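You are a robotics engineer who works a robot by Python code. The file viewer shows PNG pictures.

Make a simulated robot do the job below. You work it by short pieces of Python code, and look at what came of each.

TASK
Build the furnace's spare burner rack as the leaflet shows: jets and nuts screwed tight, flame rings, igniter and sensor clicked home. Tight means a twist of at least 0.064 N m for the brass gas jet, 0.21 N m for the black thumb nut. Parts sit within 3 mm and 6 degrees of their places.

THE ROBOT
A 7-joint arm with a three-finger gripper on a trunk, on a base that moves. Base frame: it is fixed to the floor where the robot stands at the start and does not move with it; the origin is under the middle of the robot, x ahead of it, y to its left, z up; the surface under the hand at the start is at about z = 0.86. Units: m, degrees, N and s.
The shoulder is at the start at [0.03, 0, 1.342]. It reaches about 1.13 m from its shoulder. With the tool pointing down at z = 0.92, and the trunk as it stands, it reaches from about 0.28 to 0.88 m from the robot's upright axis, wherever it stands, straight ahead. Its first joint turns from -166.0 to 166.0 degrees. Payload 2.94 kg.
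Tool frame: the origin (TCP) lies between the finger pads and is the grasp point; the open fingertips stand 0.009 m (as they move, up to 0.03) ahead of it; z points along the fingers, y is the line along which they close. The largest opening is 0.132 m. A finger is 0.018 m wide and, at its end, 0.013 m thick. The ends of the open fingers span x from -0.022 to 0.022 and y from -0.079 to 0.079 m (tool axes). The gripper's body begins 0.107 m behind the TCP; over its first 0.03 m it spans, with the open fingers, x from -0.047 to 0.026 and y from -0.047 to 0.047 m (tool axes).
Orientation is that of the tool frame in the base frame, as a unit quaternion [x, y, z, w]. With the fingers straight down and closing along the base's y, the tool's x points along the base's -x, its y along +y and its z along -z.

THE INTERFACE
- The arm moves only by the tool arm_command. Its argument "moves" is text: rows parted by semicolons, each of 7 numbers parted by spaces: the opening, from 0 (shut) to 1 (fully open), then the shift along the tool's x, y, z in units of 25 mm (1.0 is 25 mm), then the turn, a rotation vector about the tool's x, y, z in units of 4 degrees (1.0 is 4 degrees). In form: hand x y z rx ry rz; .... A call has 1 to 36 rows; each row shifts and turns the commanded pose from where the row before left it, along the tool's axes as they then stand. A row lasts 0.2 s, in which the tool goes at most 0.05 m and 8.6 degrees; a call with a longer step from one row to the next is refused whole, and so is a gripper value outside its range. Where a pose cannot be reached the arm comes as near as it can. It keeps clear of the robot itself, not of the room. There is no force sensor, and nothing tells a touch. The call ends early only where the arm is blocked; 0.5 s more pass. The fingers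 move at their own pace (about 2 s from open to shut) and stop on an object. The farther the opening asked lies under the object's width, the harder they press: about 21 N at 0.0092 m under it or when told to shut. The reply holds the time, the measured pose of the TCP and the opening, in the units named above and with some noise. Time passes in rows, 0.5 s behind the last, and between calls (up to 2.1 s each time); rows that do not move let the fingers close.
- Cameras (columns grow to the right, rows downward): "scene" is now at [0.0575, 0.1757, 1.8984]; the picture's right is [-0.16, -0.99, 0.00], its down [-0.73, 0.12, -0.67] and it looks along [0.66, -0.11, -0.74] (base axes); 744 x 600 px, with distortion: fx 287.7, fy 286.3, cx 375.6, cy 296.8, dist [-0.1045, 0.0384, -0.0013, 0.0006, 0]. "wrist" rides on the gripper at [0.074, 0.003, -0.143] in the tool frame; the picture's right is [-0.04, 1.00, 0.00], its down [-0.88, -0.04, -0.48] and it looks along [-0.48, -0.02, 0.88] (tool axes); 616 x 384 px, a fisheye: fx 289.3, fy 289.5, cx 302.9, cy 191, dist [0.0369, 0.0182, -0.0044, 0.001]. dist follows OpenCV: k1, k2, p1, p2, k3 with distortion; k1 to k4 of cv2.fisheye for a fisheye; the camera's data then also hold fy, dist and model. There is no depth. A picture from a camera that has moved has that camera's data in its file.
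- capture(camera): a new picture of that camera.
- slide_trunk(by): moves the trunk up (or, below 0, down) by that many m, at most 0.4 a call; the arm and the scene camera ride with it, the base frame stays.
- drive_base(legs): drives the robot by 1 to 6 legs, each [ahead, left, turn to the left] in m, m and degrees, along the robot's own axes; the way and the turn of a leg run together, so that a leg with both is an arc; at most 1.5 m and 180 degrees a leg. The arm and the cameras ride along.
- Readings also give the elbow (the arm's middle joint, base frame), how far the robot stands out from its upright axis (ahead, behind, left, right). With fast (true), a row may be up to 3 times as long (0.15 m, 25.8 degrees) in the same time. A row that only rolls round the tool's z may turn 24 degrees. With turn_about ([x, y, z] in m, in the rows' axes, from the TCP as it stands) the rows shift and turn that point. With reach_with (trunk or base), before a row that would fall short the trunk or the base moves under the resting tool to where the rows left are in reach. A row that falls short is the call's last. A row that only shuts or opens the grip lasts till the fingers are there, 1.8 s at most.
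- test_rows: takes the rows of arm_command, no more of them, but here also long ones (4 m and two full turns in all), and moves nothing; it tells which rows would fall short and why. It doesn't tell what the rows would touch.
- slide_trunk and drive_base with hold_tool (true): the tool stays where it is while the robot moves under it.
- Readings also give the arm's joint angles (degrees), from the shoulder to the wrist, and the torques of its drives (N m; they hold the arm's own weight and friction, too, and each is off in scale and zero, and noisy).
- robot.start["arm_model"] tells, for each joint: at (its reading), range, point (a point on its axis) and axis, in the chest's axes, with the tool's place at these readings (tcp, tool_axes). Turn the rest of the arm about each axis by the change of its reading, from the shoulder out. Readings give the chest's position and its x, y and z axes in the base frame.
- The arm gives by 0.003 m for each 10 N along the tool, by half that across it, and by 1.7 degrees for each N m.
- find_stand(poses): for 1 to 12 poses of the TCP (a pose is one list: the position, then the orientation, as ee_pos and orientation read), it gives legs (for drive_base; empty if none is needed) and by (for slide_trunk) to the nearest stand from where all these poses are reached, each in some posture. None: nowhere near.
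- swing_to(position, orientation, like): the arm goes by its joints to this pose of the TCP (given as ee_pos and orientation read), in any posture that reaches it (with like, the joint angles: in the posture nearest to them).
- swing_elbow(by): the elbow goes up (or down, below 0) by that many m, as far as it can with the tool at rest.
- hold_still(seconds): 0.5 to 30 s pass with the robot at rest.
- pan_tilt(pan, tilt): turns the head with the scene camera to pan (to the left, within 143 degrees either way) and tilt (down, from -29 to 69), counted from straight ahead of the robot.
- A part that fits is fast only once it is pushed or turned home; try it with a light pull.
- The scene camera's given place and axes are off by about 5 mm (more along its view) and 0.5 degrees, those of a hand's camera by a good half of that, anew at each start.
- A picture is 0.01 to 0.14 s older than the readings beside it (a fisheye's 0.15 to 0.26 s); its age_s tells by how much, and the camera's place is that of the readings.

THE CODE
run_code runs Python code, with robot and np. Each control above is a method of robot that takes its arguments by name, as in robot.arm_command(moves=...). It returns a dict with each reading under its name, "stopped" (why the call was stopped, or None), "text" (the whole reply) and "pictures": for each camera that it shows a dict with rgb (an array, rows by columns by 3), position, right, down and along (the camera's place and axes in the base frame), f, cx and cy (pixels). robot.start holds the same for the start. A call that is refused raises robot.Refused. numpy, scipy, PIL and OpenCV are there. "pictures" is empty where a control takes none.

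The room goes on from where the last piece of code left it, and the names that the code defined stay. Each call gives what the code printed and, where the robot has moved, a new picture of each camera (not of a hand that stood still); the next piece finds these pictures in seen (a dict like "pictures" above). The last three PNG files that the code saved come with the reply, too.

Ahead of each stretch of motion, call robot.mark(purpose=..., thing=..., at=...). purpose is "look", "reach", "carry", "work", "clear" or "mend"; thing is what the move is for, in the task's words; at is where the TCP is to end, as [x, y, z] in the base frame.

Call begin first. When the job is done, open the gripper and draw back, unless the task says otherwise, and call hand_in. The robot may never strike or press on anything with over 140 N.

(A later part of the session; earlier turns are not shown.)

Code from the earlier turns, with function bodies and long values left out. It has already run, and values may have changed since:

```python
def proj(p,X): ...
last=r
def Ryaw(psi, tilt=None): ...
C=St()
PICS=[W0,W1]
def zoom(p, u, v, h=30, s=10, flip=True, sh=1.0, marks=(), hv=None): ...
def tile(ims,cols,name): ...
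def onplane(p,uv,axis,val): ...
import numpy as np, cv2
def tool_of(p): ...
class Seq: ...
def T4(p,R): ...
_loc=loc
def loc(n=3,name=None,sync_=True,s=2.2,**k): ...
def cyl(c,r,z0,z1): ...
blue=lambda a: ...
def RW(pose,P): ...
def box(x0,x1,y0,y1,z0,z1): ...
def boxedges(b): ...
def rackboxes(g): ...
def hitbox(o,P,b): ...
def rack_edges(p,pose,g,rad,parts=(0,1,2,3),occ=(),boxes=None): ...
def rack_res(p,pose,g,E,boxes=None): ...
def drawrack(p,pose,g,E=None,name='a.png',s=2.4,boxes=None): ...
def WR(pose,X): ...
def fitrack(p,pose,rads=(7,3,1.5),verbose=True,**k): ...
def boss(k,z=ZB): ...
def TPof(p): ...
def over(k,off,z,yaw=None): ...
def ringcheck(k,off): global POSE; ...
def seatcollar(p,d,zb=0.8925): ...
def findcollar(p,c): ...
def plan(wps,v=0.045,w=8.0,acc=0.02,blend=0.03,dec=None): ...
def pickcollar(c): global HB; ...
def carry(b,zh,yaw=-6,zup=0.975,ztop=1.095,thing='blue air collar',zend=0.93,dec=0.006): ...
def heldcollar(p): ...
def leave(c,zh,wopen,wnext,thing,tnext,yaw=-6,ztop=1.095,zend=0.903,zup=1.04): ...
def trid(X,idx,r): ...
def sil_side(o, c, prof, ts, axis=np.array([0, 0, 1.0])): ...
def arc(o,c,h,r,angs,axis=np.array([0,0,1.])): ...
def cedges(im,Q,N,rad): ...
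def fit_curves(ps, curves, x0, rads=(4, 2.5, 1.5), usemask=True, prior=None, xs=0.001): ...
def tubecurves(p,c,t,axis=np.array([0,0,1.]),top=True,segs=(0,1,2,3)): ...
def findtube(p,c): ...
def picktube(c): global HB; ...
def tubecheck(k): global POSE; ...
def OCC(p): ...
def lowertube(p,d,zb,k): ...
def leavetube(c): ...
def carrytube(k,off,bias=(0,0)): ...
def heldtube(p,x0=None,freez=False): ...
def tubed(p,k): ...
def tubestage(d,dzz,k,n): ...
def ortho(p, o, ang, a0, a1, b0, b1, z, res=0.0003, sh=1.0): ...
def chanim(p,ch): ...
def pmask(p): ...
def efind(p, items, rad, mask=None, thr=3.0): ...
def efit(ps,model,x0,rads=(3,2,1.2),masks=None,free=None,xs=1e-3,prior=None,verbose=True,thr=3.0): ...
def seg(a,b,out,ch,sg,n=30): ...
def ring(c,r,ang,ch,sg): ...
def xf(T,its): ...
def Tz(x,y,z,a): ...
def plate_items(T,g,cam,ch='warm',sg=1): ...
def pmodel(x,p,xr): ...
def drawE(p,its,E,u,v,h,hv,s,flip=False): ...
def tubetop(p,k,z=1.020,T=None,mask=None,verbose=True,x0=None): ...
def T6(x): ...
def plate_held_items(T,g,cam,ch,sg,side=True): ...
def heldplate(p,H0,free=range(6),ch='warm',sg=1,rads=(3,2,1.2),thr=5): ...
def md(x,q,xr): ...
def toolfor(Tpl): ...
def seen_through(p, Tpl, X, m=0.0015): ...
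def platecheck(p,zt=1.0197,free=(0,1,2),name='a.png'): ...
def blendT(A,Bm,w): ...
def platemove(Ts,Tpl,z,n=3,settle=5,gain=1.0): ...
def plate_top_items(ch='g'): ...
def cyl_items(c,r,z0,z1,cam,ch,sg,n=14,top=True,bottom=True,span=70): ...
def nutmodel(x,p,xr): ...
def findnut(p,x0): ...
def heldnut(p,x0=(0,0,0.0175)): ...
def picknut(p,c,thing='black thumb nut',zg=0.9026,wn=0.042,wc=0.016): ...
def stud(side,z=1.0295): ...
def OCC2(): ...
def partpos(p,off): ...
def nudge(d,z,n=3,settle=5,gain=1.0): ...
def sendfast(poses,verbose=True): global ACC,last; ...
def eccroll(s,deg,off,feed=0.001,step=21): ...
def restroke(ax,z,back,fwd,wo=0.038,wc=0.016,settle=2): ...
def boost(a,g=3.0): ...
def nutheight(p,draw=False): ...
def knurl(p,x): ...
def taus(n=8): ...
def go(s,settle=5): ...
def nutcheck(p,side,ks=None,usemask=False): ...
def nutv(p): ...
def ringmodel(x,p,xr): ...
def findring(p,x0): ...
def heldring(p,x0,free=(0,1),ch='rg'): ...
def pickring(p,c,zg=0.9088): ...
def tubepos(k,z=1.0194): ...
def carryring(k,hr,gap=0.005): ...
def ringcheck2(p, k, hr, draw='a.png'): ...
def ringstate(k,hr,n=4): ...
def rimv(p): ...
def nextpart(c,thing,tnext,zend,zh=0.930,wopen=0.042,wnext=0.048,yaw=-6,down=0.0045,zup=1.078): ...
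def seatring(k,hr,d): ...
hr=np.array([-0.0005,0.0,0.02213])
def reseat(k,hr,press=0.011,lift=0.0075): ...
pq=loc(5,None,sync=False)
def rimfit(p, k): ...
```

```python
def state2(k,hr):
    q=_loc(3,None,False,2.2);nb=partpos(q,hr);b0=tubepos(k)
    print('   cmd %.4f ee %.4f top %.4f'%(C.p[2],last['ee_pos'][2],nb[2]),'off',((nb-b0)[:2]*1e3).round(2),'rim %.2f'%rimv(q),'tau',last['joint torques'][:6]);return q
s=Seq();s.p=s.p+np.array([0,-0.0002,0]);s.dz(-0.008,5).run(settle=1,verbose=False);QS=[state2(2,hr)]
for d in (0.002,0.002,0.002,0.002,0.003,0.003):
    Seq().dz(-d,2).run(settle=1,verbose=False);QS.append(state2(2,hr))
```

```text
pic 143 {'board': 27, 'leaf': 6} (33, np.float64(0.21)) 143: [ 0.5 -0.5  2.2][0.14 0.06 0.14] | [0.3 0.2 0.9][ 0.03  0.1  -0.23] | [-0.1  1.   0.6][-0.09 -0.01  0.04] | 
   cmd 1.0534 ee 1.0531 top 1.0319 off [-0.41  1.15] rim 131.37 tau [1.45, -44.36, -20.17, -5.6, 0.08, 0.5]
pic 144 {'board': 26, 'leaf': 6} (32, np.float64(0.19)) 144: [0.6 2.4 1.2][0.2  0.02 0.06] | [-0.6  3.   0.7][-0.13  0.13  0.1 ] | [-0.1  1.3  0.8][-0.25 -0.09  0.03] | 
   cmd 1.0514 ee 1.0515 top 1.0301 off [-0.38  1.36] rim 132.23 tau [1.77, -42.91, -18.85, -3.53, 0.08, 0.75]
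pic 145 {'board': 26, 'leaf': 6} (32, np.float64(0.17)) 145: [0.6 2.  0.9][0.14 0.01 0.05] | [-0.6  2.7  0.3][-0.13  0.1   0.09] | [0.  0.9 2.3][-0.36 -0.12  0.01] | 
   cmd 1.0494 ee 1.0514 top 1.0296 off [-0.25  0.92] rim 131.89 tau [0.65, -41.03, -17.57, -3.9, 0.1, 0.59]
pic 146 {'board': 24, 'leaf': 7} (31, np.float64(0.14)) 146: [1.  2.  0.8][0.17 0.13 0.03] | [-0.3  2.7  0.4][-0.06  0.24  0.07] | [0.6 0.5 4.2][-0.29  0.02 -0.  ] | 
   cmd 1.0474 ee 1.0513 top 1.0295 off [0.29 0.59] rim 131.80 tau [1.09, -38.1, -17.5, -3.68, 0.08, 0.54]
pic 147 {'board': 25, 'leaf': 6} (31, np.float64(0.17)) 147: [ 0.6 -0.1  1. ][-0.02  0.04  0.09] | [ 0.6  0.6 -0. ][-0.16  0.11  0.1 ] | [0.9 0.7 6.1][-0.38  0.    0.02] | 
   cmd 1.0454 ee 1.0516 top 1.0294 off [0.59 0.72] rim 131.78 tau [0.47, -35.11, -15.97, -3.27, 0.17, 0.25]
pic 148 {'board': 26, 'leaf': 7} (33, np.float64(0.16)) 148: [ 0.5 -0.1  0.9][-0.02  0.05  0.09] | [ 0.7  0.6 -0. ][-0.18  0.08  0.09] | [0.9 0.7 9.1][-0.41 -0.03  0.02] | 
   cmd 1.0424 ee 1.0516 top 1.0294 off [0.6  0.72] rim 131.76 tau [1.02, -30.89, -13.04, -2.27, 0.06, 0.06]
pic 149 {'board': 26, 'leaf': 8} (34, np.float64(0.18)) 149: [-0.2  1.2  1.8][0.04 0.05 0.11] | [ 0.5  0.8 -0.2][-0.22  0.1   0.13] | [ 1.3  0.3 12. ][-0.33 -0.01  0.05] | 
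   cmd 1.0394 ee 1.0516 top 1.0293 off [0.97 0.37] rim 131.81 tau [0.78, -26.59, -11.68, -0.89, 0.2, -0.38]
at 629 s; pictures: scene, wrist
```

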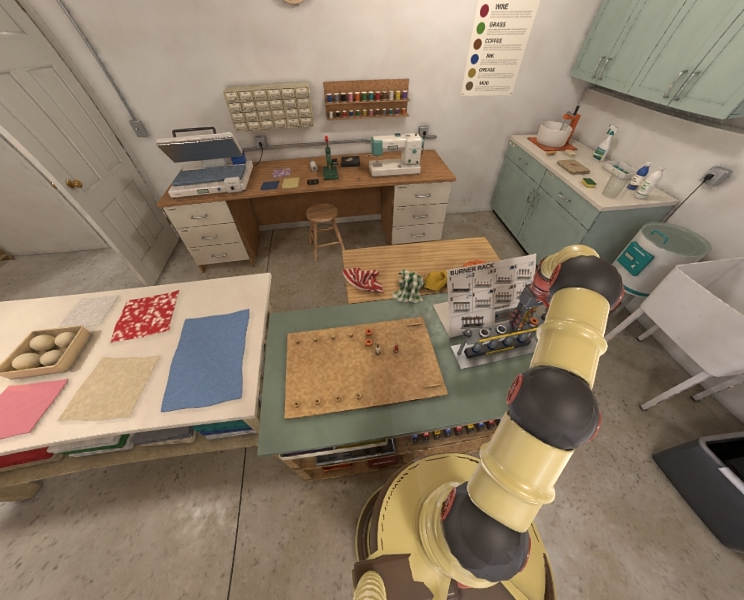

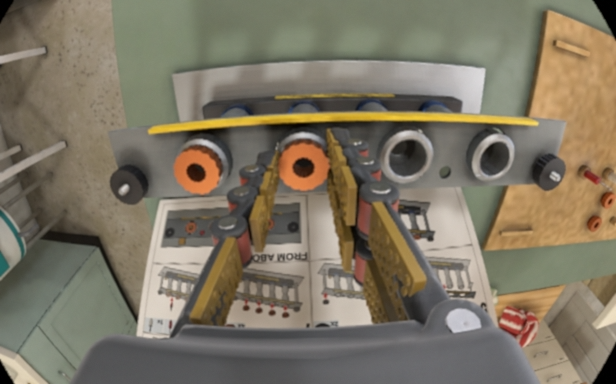

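```python
Seq().dz(0.0118,4).run(settle=1,verbose=False);QS=[QS[-1],state2(2,hr)]
for d in (0.0015,0.0015,0.0015):
    Seq().dz(d,2).run(settle=1,verbose=False);QS.append(state2(2,hr))
tile([zoom(p,303,150,34,9) for p in QS],3,'a.png')
```

```text
pic 150 {'board': 24, 'leaf': 7} (31, np.float64(0.18)) 150: [-0.1  0.7  1.8][0.12 0.   0.1 ] | [-1.3  0.6 -1.1][-0.11 -0.01 -0.  ] | [ 1.6 -0.2  0.3][-0.22 -0.01  0.03] | 
   cmd 1.0512 ee 1.0526 top 1.0294 off [ 1.33 -0.14] rim 131.87 tau [0.18, -42.55, -19.08, -4.24, 0.16, 0.37]
pic 151 {'board': 25, 'leaf': 6} (31, np.float64(0.2)) 151: [0.4 1.2 1.4][0.07 0.09 0.14] | [0.4 1.  0.3][-0.08  0.11  0.02] | [0.3 0.9 0.2][-0.07 -0.    0.06] | 
   cmd 1.0527 ee 1.0527 top 1.0308 off [0.01 1.04] rim 131.77 tau [0.1, -45.02, -21.1, -5.63, 0.11, 0.42]
pic 152 {'board': 28, 'leaf': 6} (34, np.float64(0.19)) 152: [0.6 1.2 0.4][-0.01  0.11  0.11] | [ 0.2  0.8 -0.9][-0.09  0.12  0.01] | [ 0.1  1.1 -1.4][-0.09  0.    0.04] | 
   cmd 1.0542 ee 1.0537 top 1.0307 off [-0.21  1.23] rim 131.94 tau [0.44, -45.03, -21.04, -6.1, 0.05, 0.32]
pic 153 {'board': 26, 'leaf': 6} (32, np.float64(0.18)) 153: [1.1 0.1 1.1][0.1  0.07 0.02] | [-0.   0.9 -0. ][-0.08  0.09 -0.09] | [-0.1  1.1 -1.7][-0.08 -0.02  0.06] | 
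   cmd 1.0557 ee 1.0540 top 1.0319 off [-0.39  1.24] rim 131.37 tau [1.29, -46.67, -21.1, -5.26, 0.03, 0.63]
at 633 s; pictures: scene, wrist, a.png
```

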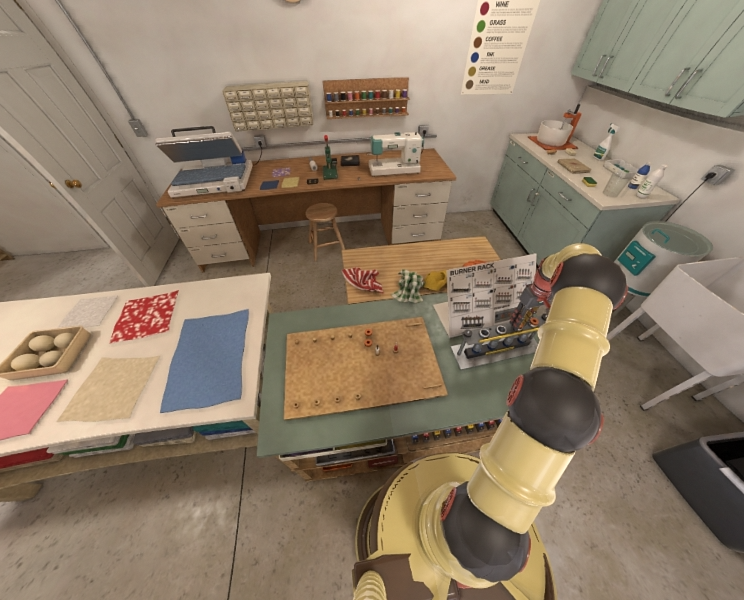

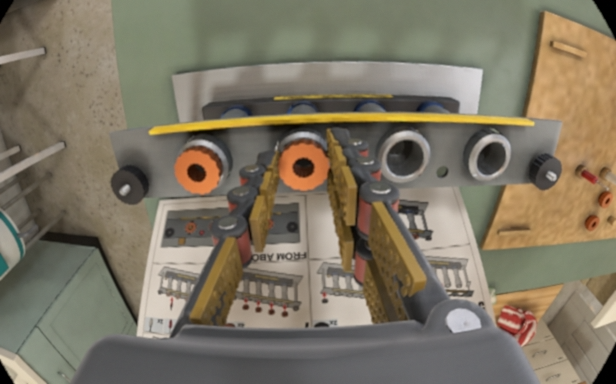

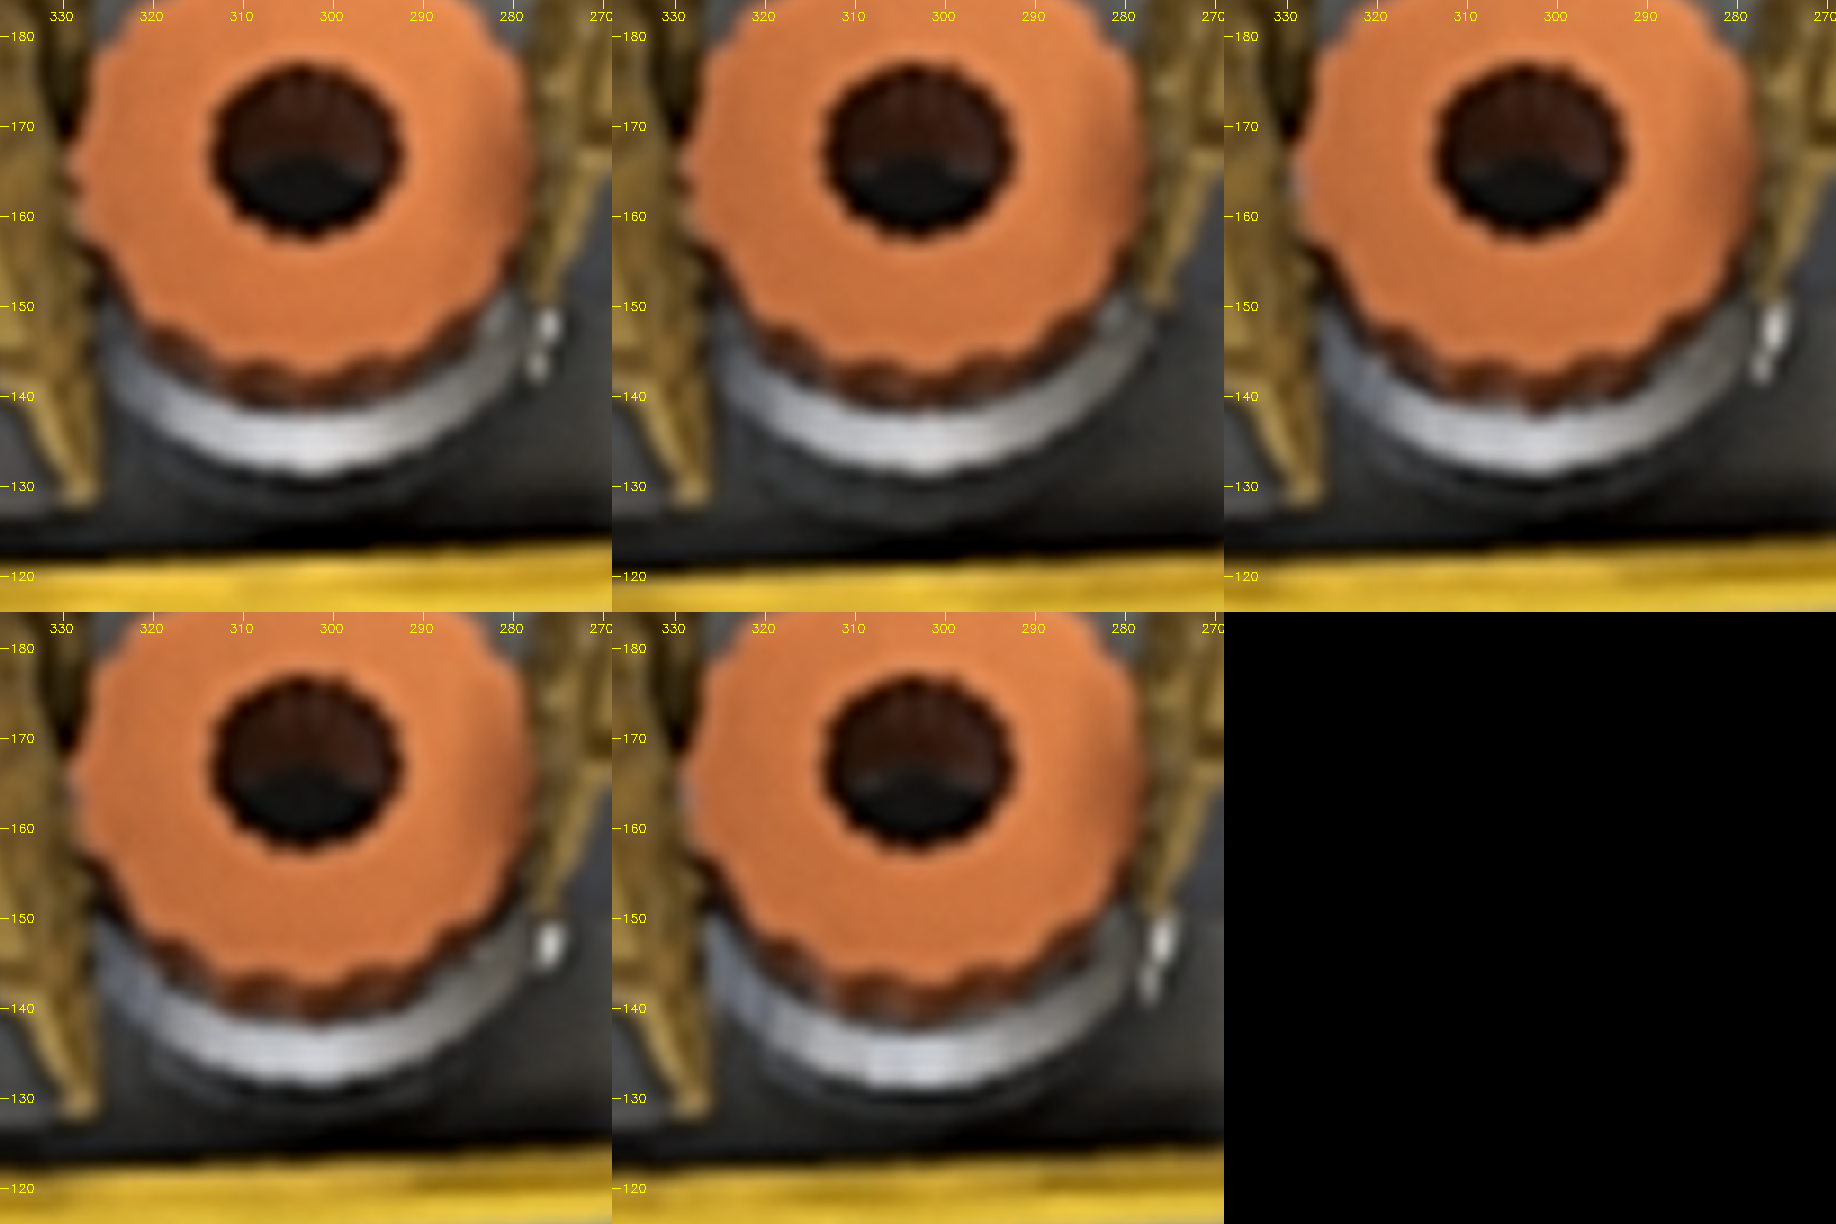

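```python
def ringfull(p,z0=0.0225):
    # outline of the knurled top face in tool axes: harmonic fit gives centre, size and knurl phase
    Tp=TPof(p);Tp['rgb']=p['rgb']
    md=lambda x,q,xr:[tuple(ring((x[0],x[1],z0),x[2],np.arange(0,360,7.5),'red',1))]
    x,E=efit([Tp],md,[0,0,0.0063],rads=(3,2,1.5),thr=4,verbose=False)
    an=np.r_[np.arange(-60,61,2.0),np.arange(120,241,2.0)]
    it=ring((x[0],x[1],z0),0.0155,an,'red',-1);(e,n_,ok),=efind(Tp,[tuple(it)],2.0,None,4)
    X=np.array([onplane(Tp,u,np.array([0,0,z0]),np.array([0,0,1.0])) for u in e]) if 0 else None
    d=((e-proj(Tp,it[0]))*n_).sum(1)
    far=an>90
    return x,d[far&ok].mean(),d[~far&ok].mean(),proj(Tp,np.array([[x[0],x[1],z0]]))[0]
for i in (127,128,129,130,131,132,133,134,136,137,138,139,140,141,142,143,144,145,147,149,150,151,153):
    p=PICS[i];x,df,dn,c=ringfull(p);print(i,'tcp z %.4f'%tool_of(p)[0][2],(x*1e3).round(2),'outer px %.2f %.2f sum %.2f'%(df,dn,df+dn),'hole v %.2f'%c[1],'rim %.2f'%rimv(p),'diff %.2f'%(c[1]-rimv(p)))
tile([zoom(PICS[i],303,155,34,9) for i in (129,133,134,137,149,142)],3,'a.png')
```

```text
127 tcp z 0.9080 [0.29 0.27 6.53] outer px -0.13 1.19 sum 1.06 hole v 166.19 rim 134.46 diff 31.73
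128 tcp z 1.0608 [0.45 0.26 6.46] outer px 0.28 0.82 sum 1.10 hole v 165.95 rim 130.23 diff 35.71
129 tcp z 1.0530 [0.41 0.25 6.43] outer px 0.24 0.80 sum 1.03 hole v 166.00 rim 129.69 diff 36.31
130 tcp z 1.0528 [0.41 0.24 6.44] outer px 0.21 0.77 sum 0.99 hole v 166.01 rim 129.75 diff 36.25
131 tcp z 1.0520 [0.37 0.24 6.45] outer px 0.18 0.87 sum 1.05 hole v 166.07 rim 130.66 diff 35.41
132 tcp z 1.0518 [0.35 0.23 6.43] outer px 0.19 0.78 sum 0.97 hole v 166.09 rim 130.68 diff 35.41
133 tcp z 1.0518 [0.36 0.27 6.43] outer px 0.18 0.79 sum 0.97 hole v 166.07 rim 130.68 diff 35.39
134 tcp z 1.0547 [0.32 0.28 6.44] outer px 0.19 0.80 sum 0.99 hole v 166.13 rim 130.69 diff 35.44
136 tcp z 0.9089 [-0.27  0.07  6.45] outer px 0.04 1.16 sum 1.20 hole v 167.02 rim 136.00 diff 31.02
137 tcp z 1.0639 [-0.05  0.05  6.47] outer px 0.28 0.38 sum 0.66 hole v 166.70 rim 127.07 diff 39.63
138 tcp z 1.0517 [-0.49  0.02  6.45] outer px 0.39 0.74 sum 1.13 hole v 167.36 rim 131.79 diff 35.57
139 tcp z 1.0551 [-0.51  0.02  6.45] outer px 0.36 0.68 sum 1.04 hole v 167.39 rim 130.23 diff 37.16
140 tcp z 1.0513 [-0.54  0.03  6.47] outer px 0.37 0.75 sum 1.11 hole v 167.43 rim 131.90 diff 35.52
141 tcp z 1.0551 [-0.53  0.04  6.47] outer px 0.37 0.80 sum 1.16 hole v 167.41 rim 131.13 diff 36.27
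142 tcp z 1.0609 [-0.49  0.05  6.5 ] outer px 0.42 0.67 sum 1.10 hole v 167.34 rim 127.90 diff 39.44
143 tcp z 1.0540 [-0.53  0.03  6.46] outer px 0.39 0.76 sum 1.15 hole v 167.40 rim 131.37 diff 36.03
144 tcp z 1.0522 [-0.54  0.05  6.46] outer px 0.42 0.81 sum 1.23 hole v 167.43 rim 132.23 diff 35.20
145 tcp z 1.0517 [-0.55  0.03  6.46] outer px 0.40 0.82 sum 1.22 hole v 167.45 rim 131.89 diff 35.55
147 tcp z 1.0516 [-0.56  0.04  6.47] outer px 0.37 0.76 sum 1.13 hole v 167.45 rim 131.78 diff 35.67
149 tcp z 1.0514 [-0.55  0.06  6.47] outer px 0.38 0.71 sum 1.09 hole v 167.45 rim 131.81 diff 35.64
150 tcp z 1.0515 [-0.59  0.03  6.46] outer px 0.33 0.67 sum 1.00 hole v 167.50 rim 131.87 diff 35.63
151 tcp z 1.0530 [-0.58  0.03  6.48] outer px 0.36 0.72 sum 1.08 hole v 167.49 rim 131.77 diff 35.72
153 tcp z 1.0540 [-0.6   0.04  6.47] outer px 0.32 0.71 sum 1.03 hole v 167.51 rim 131.37 diff 36.15
at 633 s; pictures: a.png
```

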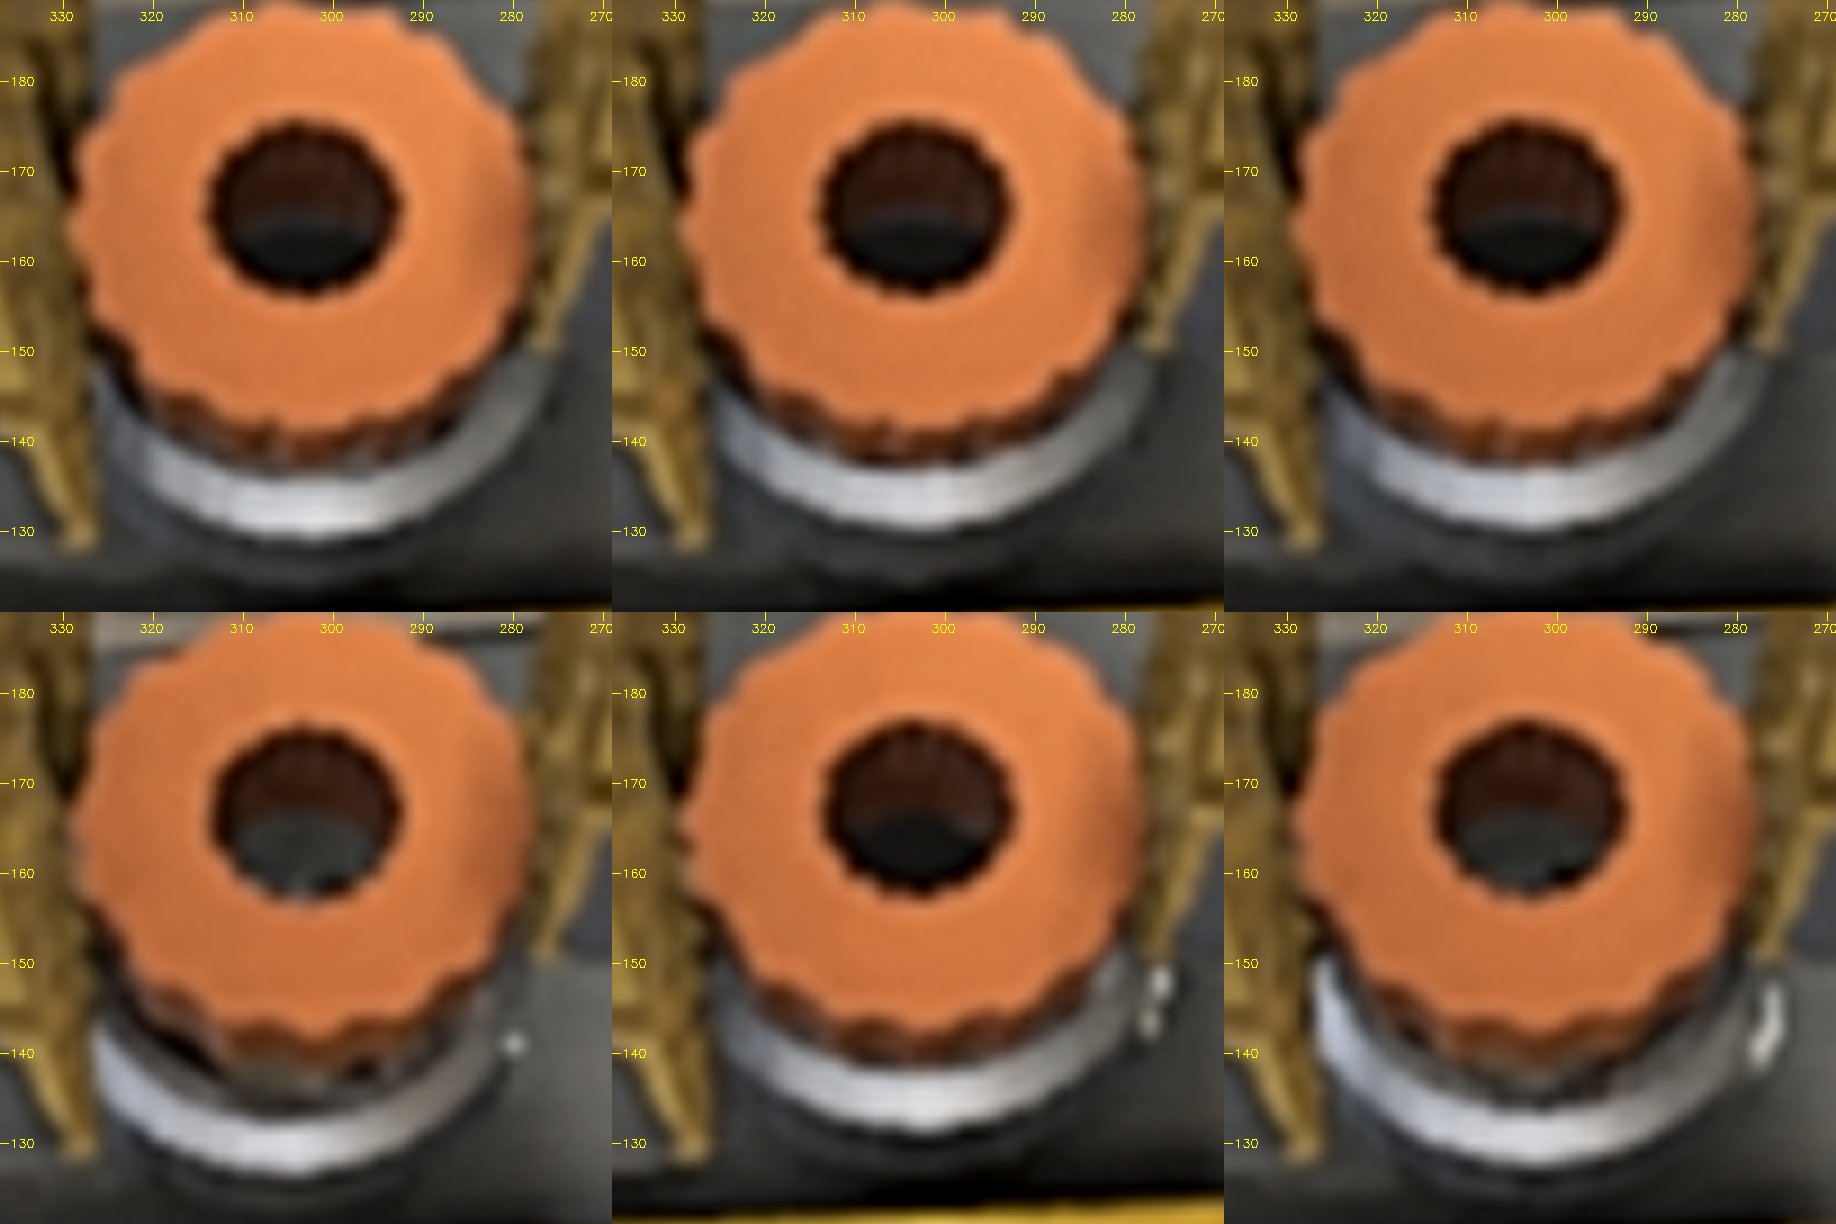

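```python
def state2(k,hr,n=3):
    import io,contextlib
    with contextlib.redirect_stdout(io.StringIO()): q=_loc(n,None,False,2.2)
    t=tool_of(q)[0];nb=partpos(q,hr);b0=tubepos(k);x,df,dn,c=ringfull(q)
    print('   cmd %.4f ee %.4f tcp %.4f'%(C.p[2],last['ee_pos'][2],t[2]),'off',((nb-b0)[:2]*1e3).round(2),'hole %.2f %.2f diff %.2f'%(c[0],c[1],c[1]-rimv(q)),'tau',last['joint torques'][:6]);return q
robot.mark(purpose='mend',thing='flame ring',at=[C.p[0],C.p[1],1.052])
P_=C.p.copy()+[0.0003,-0.0003,0]
s=Seq().path([((P_[0],P_[1],1.095),-6,None)],v=0.02,acc=0.008,dec=0.008).add(2).path([((P_[0],P_[1],1.061),-6,None)],v=0.02,acc=0.008,dec=0.004).add(2).dz(-0.007,4);s.run(settle=1,verbose=False);QS=[state2(2,hr)]
for d in (0.002,0.002,0.003,0.003):
    Seq().dz(-d,2).run(settle=1,verbose=False);QS.append(state2(2,hr))
```

```text
cmd 1.0540 ee 1.0530 tcp 1.0543 off [0.25 0.88] hole 303.10 167.48 diff 36.16 tau [1.26, -46.39, -21.24, -5.81, 0.12, 0.35]
   cmd 1.0520 ee 1.0530 tcp 1.0526 off [0.37 1.08] hole 303.08 167.50 diff 35.55 tau [0.68, -43.59, -20.72, -5.31, 0.14, 0.42]
   cmd 1.0500 ee 1.0525 tcp 1.0520 off [0.38 0.86] hole 303.11 167.51 diff 35.36 tau [0.67, -42.03, -18.31, -4.3, 0.11, 0.66]
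   cmd 1.0470 ee 1.0524 tcp 1.0517 off [0.41 0.43] hole 303.09 167.49 diff 35.58 tau [0.14, -36.7, -16.52, -4.13, 0.05, 0.15]
   cmd 1.0440 ee 1.0523 tcp 1.0515 off [0.75 0.15] hole 303.11 167.46 diff 35.41 tau [0.23, -31.7, -13.43, -2.25, 0.19, 0.17]
at 640 s; pictures: scene, wrist
```

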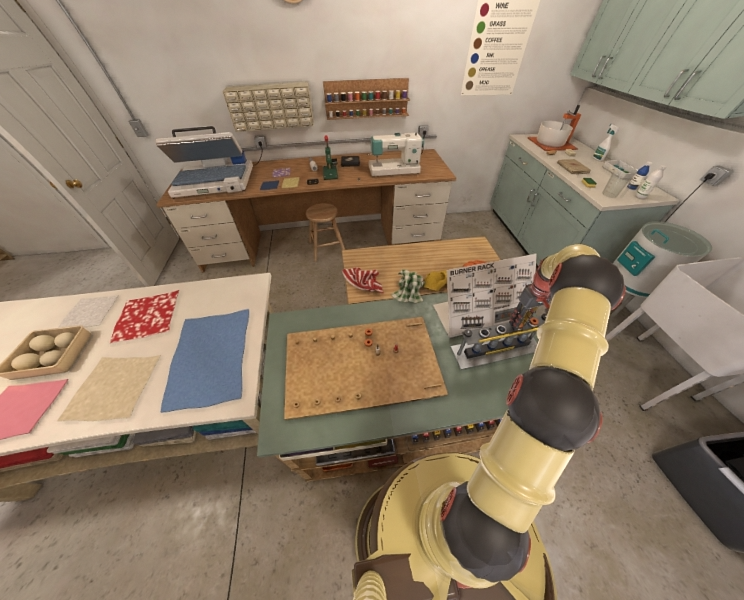

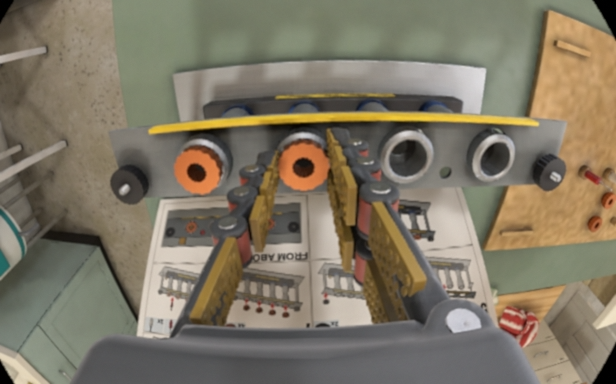

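```python
Seq().dz(0.007,3).dz(0.0055,3).run(settle=3,verbose=False);QS.append(state2(2,hr))
tile([zoom(p,303,150,34,9) for p in QS[-3:]],3,'a.png')
```

```text
cmd 1.0565 ee 1.0572 tcp 1.0555 off [0.01 1.94] hole 303.10 167.46 diff 36.87 tau [0.89, -46.48, -21.55, -6.26, 0.07, 0.38]
at 642 s; pictures: scene, wrist, a.png
```

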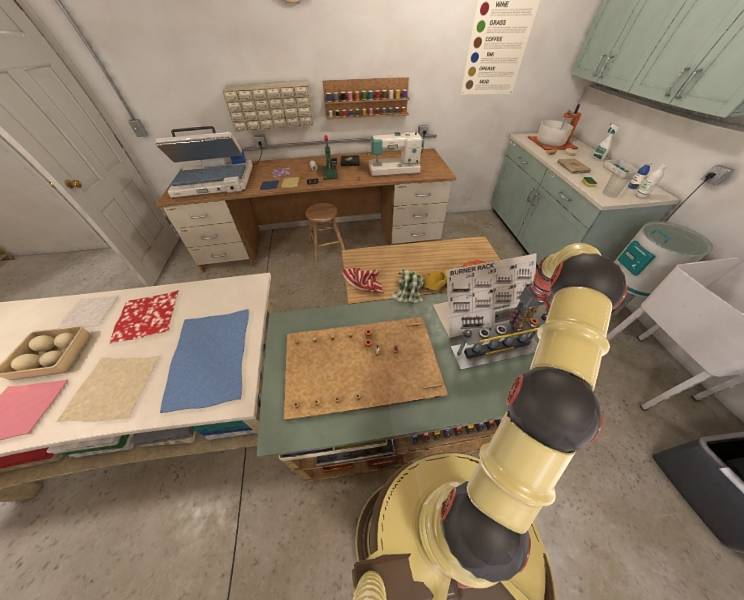

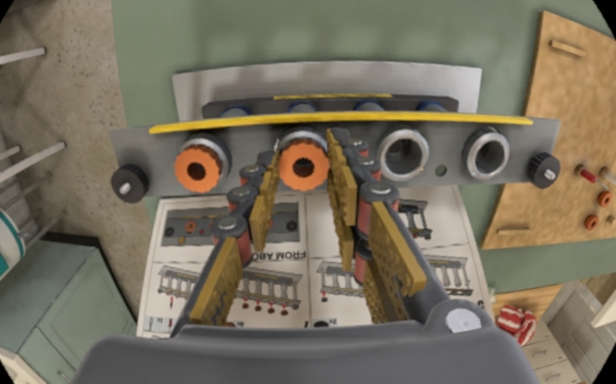

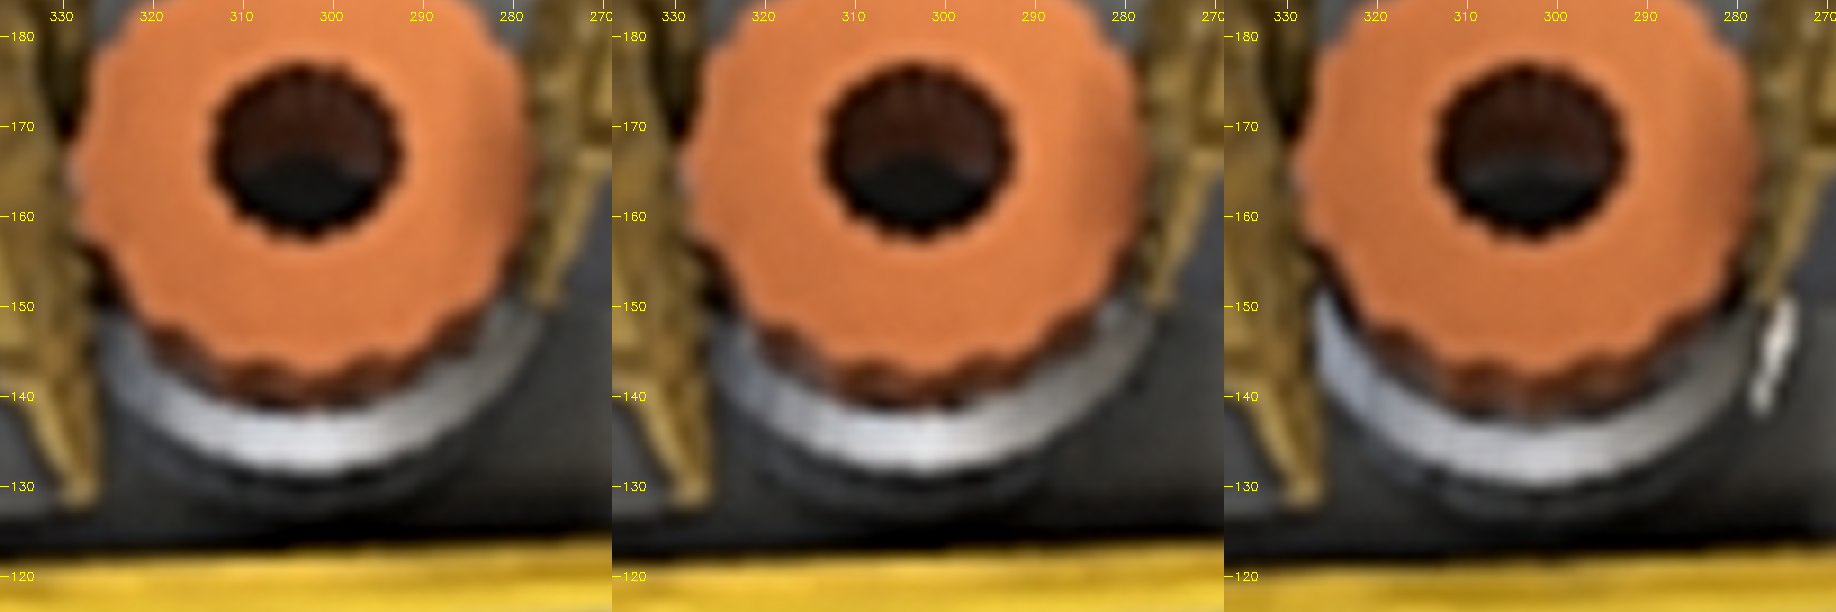

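```python
hr=np.array([-0.0005,0.0,0.0219])
b=tubepos(1)+[0.0001,0.0,0];t=b-Ryaw(-6)@np.array([hr[0],hr[1],0])-[0.0002,0.0005,0]
robot.mark(purpose='mend',thing='flame ring',at=[t[0],t[1],1.052])
s=Seq().path([((C.p[0],C.p[1],1.078),-6,None),((t[0],t[1],1.078),-6,None),((t[0],t[1],1.0612),-6,None)],v=0.025,acc=0.008,dec=0.004,blend=0.01);go(s,settle=5)
pq=loc(5,None,sync=False);b0,b1,n=ringcheck2(pq,1,hr);print('own rim',rimfit(pq,1)*1e3)
```

```text
t 644.8 cmd [ 0.6747 -0.1583  1.0612] yaw -6.0 | err mm [-0.4 -0.8  0.6] deg [0.   0.   0.04] w 0.0306 
   q [36.1, 34.9, 27.8, 71.4, 0.1, 45.6, -39.4] tau [0.88, -43.22, -20.81, -6.4, 0.12, 0.24, 0.13] trunk 0.134
pic 160 {'board': 35, 'leaf': 15} (50, np.float64(0.15)) 160: [0.5 0.1 0.7][0.06 0.   0.17] | [ 0.8  1.2 -1.2][-0.07  0.03 -0.01] | [ 0.4  0.5 -0.6][-0.07  0.03  0.03] | 
tube 0 [ 0.73  0.56 13.26] 32
tube 2 [ 0.35  0.86 13.72] 36
rack [ 0.6714 -0.1926 -0.1061] deg -6.08 shift mm [-0.23  0.14] ddeg 0.01 med 0.15 236
tube from base fit [-0.23  0.14  0.  ]
ring bottom [ 0.6756 -0.158   1.0227] minus tube mm [ 0.3  -0.09  3.34] belief [-0.1 -0.5  3.9]
own rim [0.05513223 0.06593773]
at 645 s; pictures: scene, wrist, a.png
```

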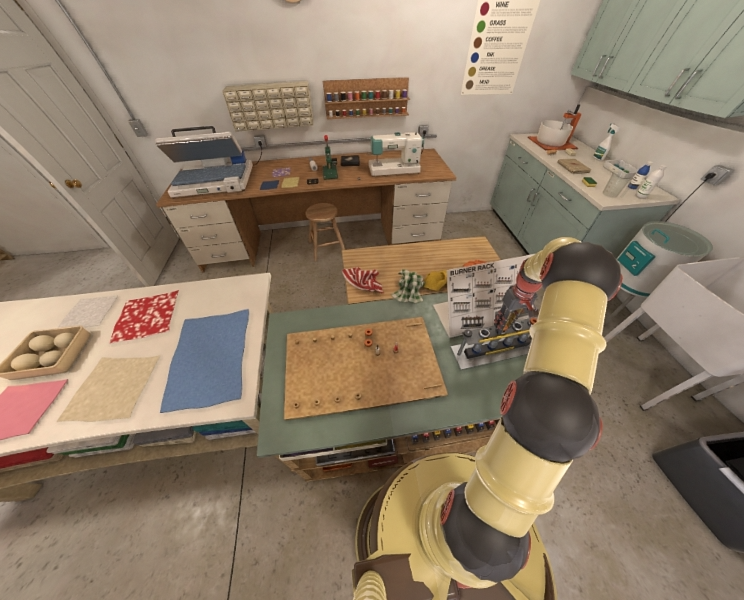

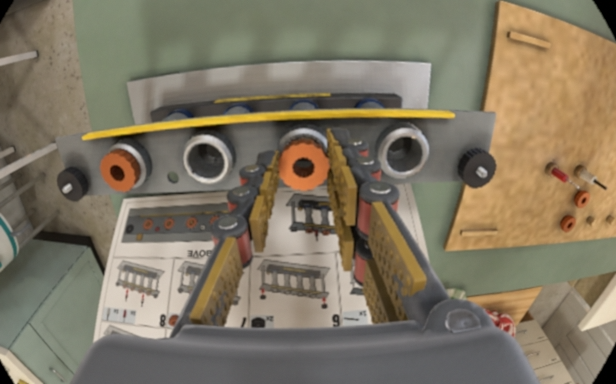

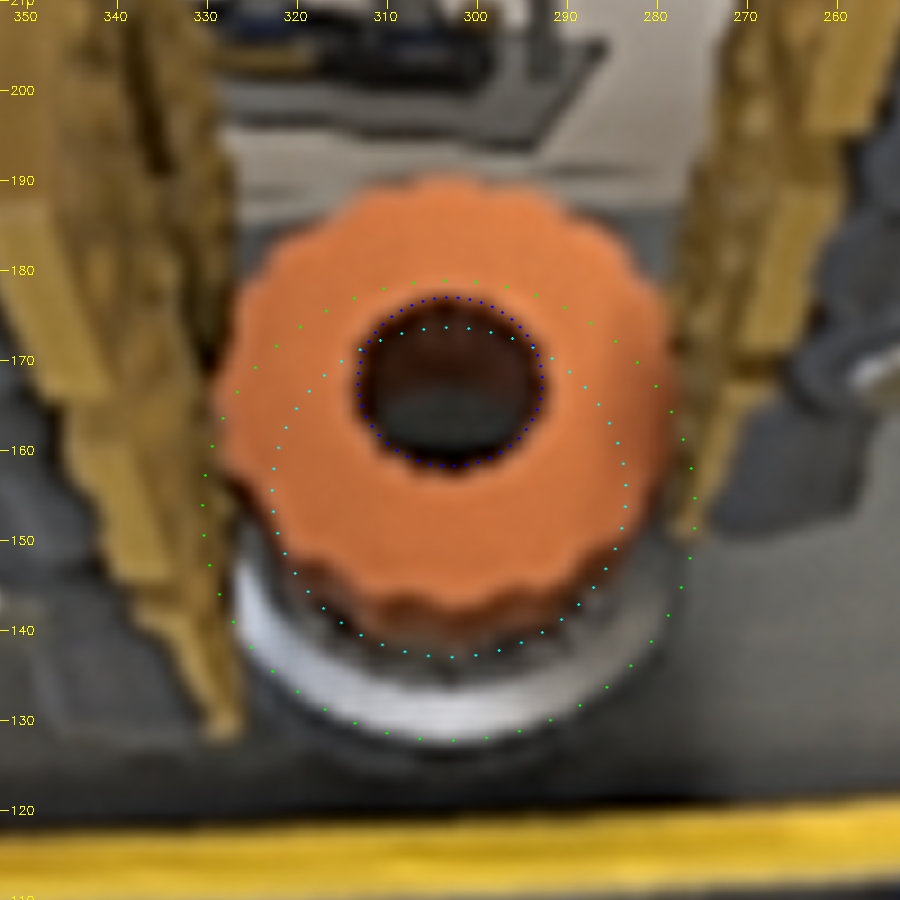

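```python
robot.mark(purpose='work',thing='flame ring',at=[C.p[0],C.p[1],1.052])
Seq().dz(-0.0072,5).run(settle=1,verbose=False);QS=[state2(1,hr)]
for d in (0.0015,0.0015,0.002,0.003):
    Seq().dz(-d,2).run(settle=1,verbose=False);QS.append(state2(1,hr))
```

```text
cmd 1.0540 ee 1.0531 tcp 1.0539 off [0.3  0.22] hole 303.08 167.48 diff 36.39 tau [0.88, -42.86, -20.12, -5.64, 0.17, 0.35]
   cmd 1.0525 ee 1.0532 tcp 1.0528 off [-0.21  0.3 ] hole 303.08 167.47 diff 35.53 tau [1.02, -42.98, -20.02, -5.29, 0.13, 0.34]
   cmd 1.0510 ee 1.0532 tcp 1.0525 off [0.02 0.24] hole 303.13 167.47 diff 35.42 tau [0.14, -40.39, -19.29, -4.22, 0.22, 0.55]
   cmd 1.0490 ee 1.0530 tcp 1.0516 off [0.14 0.63] hole 303.11 167.48 diff 35.59 tau [0.56, -36.41, -17.08, -3.34, 0.05, 0.57]
   cmd 1.0460 ee 1.0518 tcp 1.0516 off [0.43 0.09] hole 303.12 167.47 diff 35.51 tau [0.51, -33.14, -15.44, -2.98, 0.02, -0.17]
at 649 s; pictures: scene, wrist
```

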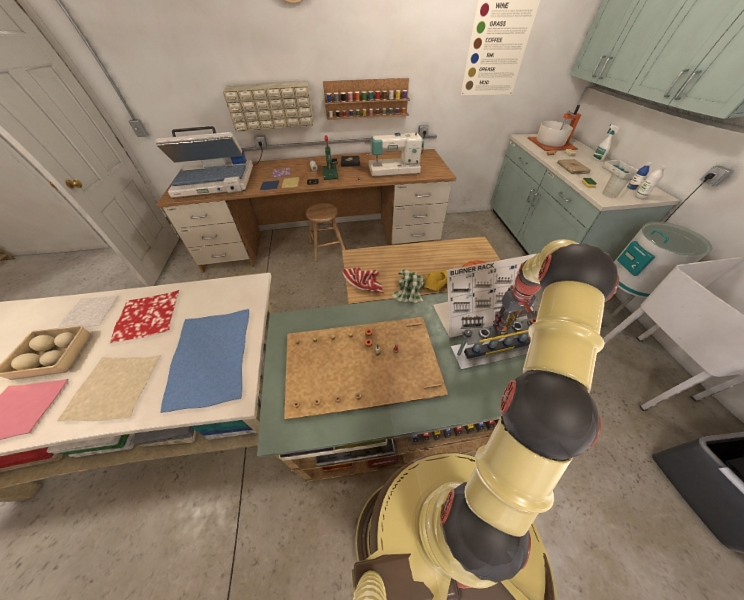

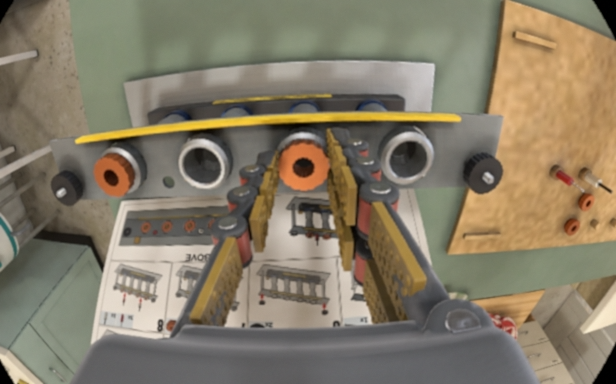

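```python
Seq().dz(0.006,3).run(settle=1,verbose=False);QS=[QS[-1],state2(1,hr)]
for d in (0.0012,0.0012,0.0012):
    Seq().dz(d,2).run(settle=1,verbose=False);QS.append(state2(1,hr))
tile([zoom(p,303,150,34,9) for p in QS],3,'a.png')
```

```text
cmd 1.0520 ee 1.0528 tcp 1.0517 off [-0.11 -0.03] hole 303.12 167.47 diff 35.57 tau [-0.24, -41.08, -20.26, -5.51, 0.1, 0.48]
   cmd 1.0532 ee 1.0543 tcp 1.0533 off [-0.75  0.75] hole 303.11 167.46 diff 35.69 tau [0.9, -41.49, -20.36, -6.1, 0.02, 0.48]
   cmd 1.0544 ee 1.0548 tcp 1.0535 off [-0.35  0.71] hole 303.11 167.46 diff 35.98 tau [0.75, -41.91, -20.89, -6.14, 0.06, 0.31]
   cmd 1.0556 ee 1.0562 tcp 1.0544 off [-0.04  0.74] hole 303.11 167.46 diff 36.21 tau [-0.1, -42.54, -20.44, -5.66, 0.11, 0.4]
at 652 s; pictures: scene, wrist, a.png
```

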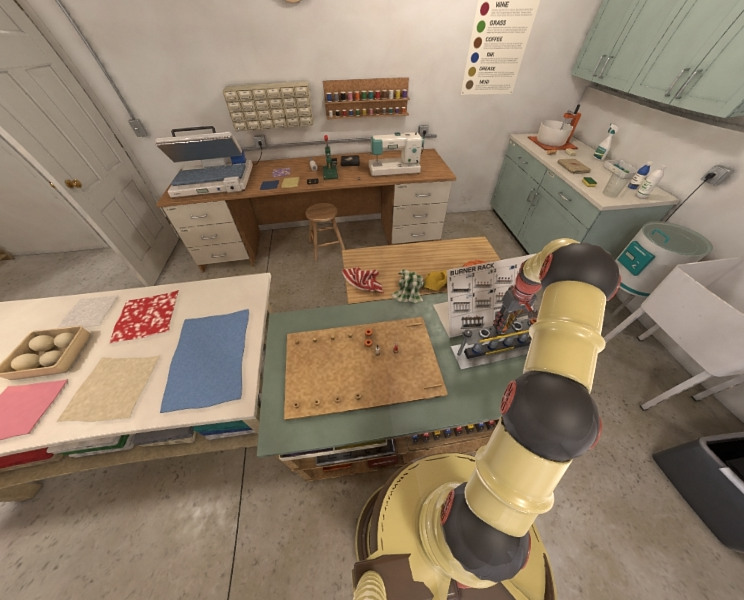

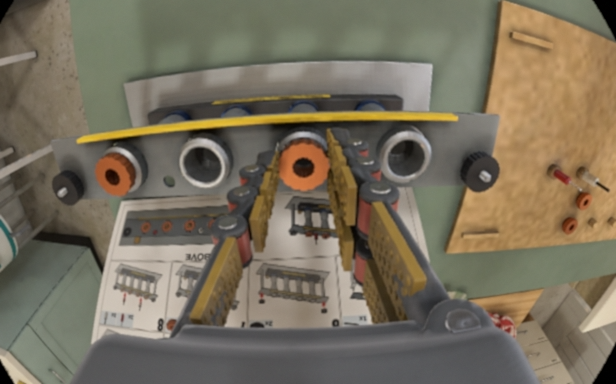

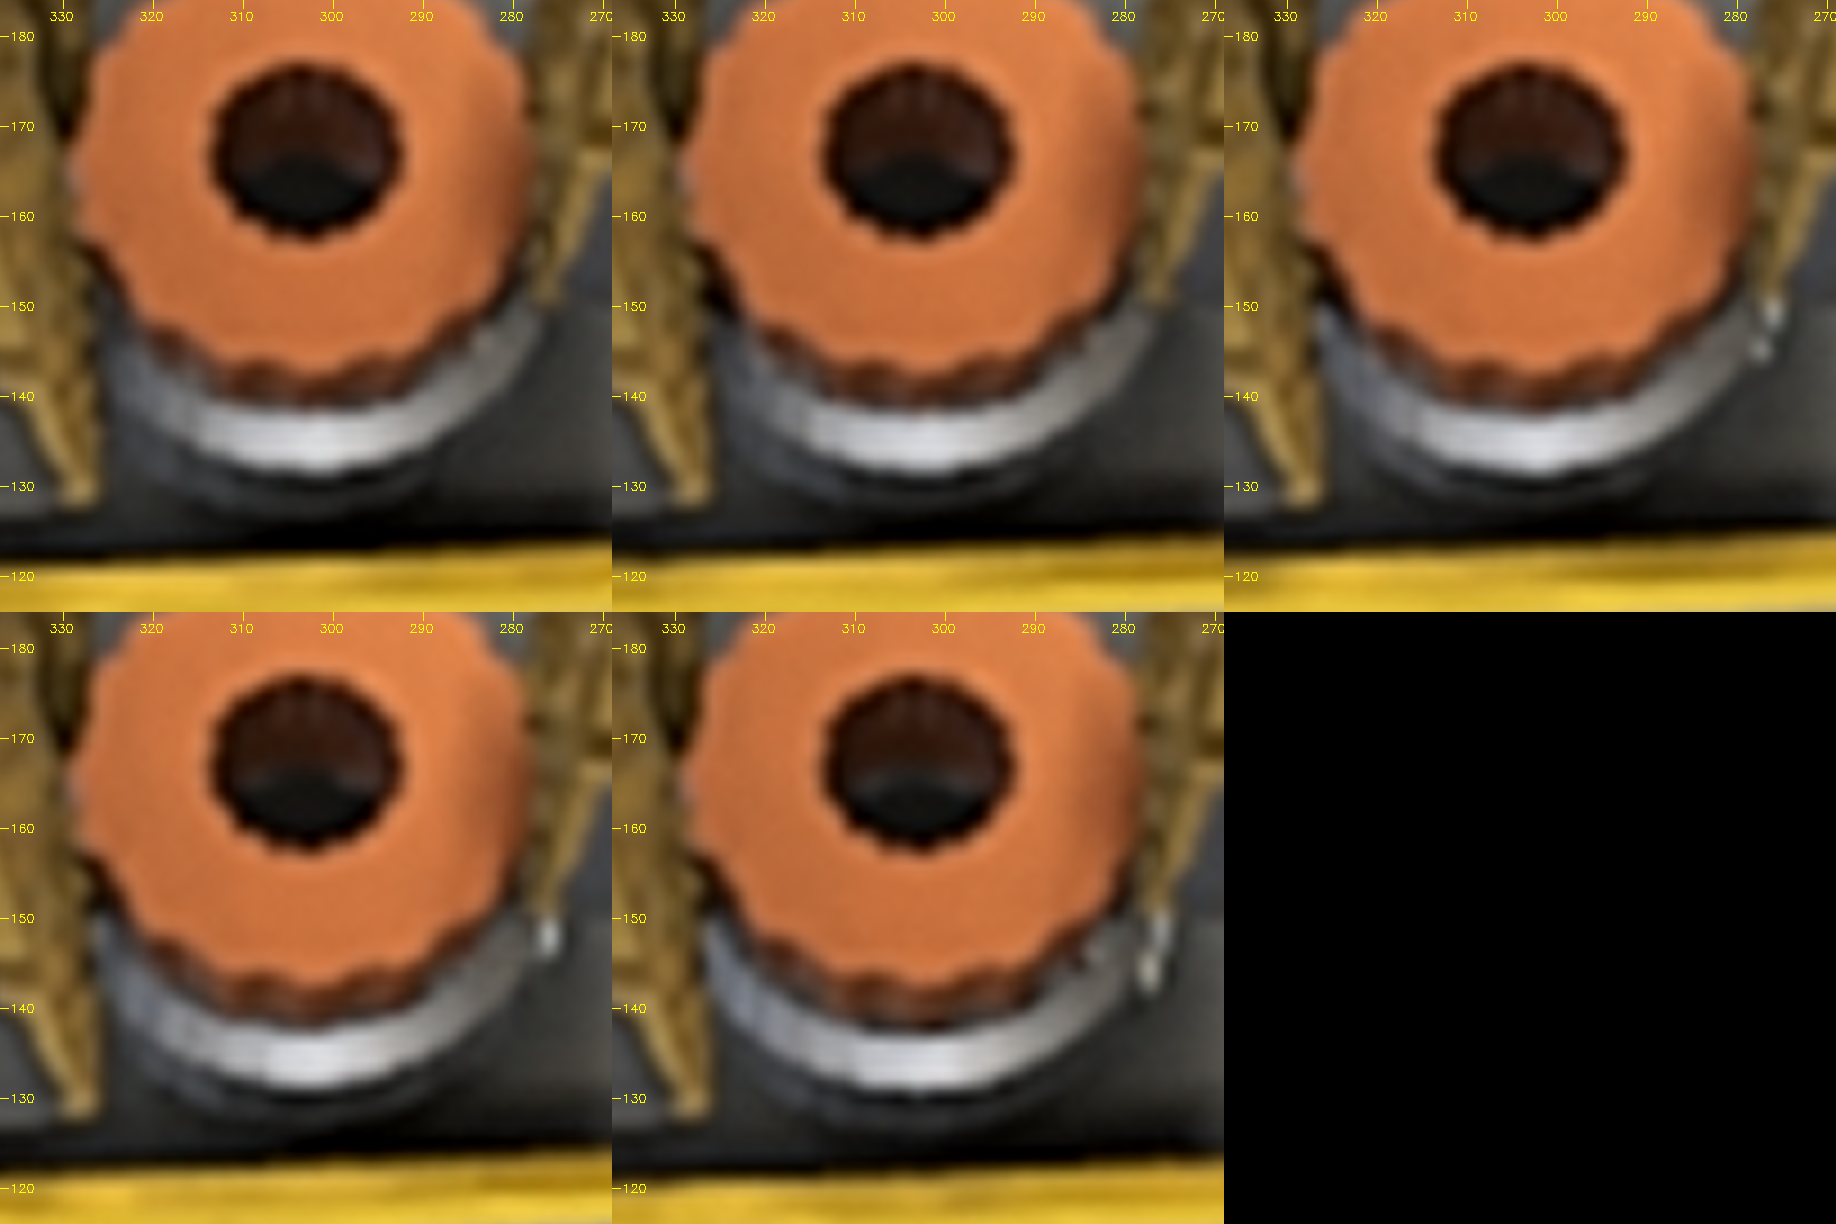

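```python
robot.mark(purpose='mend',thing='flame ring',at=[C.p[0],C.p[1],1.054])
s=Seq().dz(-0.0035,2).grip(0.036).dz(0.0022,1).add(1).grip(0.0);s.run(settle=2,verbose=False);q0=state2(1,hr);print(last['width'])
Seq().dz(0.018,3).add(2).run(settle=1,verbose=False);q1=state2(1,hr)
hr=np.array([0,0,tool_of(q0)[0][2]-1.0297]);hr,a=heldring(q1,hr)
b0,b1,n=ringcheck2(q1,1,hr);print('own rim',rimfit(q1,1)*1e3)
```

```text
cmd 1.0543 ee 1.0556 tcp 1.0547 off [-1.18  0.12] hole 303.26 168.20 diff 35.55 tau [1.1, -41.79, -20.49, -5.4, 0.21, 0.22]
0.0313
   cmd 1.0723 ee 1.0734 tcp 1.0724 off [-0.89  0.01] hole 303.26 168.11 diff 43.02 tau [1.0, -42.71, -20.62, -5.28, 0.1, 0.24]
held ring mm [-2.320e+00 -1.000e-02  2.496e+01]
tube 0 [ 0.85  0.61 13.38] 34
tube 2 [ 0.32  0.88 13.6 ] 36
rack [ 0.6714 -0.1926 -0.1062] deg -6.09 shift mm [-0.21  0.07] ddeg -0.00 med 0.16 236
tube from base fit [-0.21  0.07  0.  ]
ring bottom [ 0.6762 -0.1581  1.0314] minus tube mm [ 0.87 -0.17 12.  ] belief [ 1.71 -0.7  11.94]
own rim [0.12971451 0.74302842]
at 656 s; pictures: scene, wrist, a.png
```

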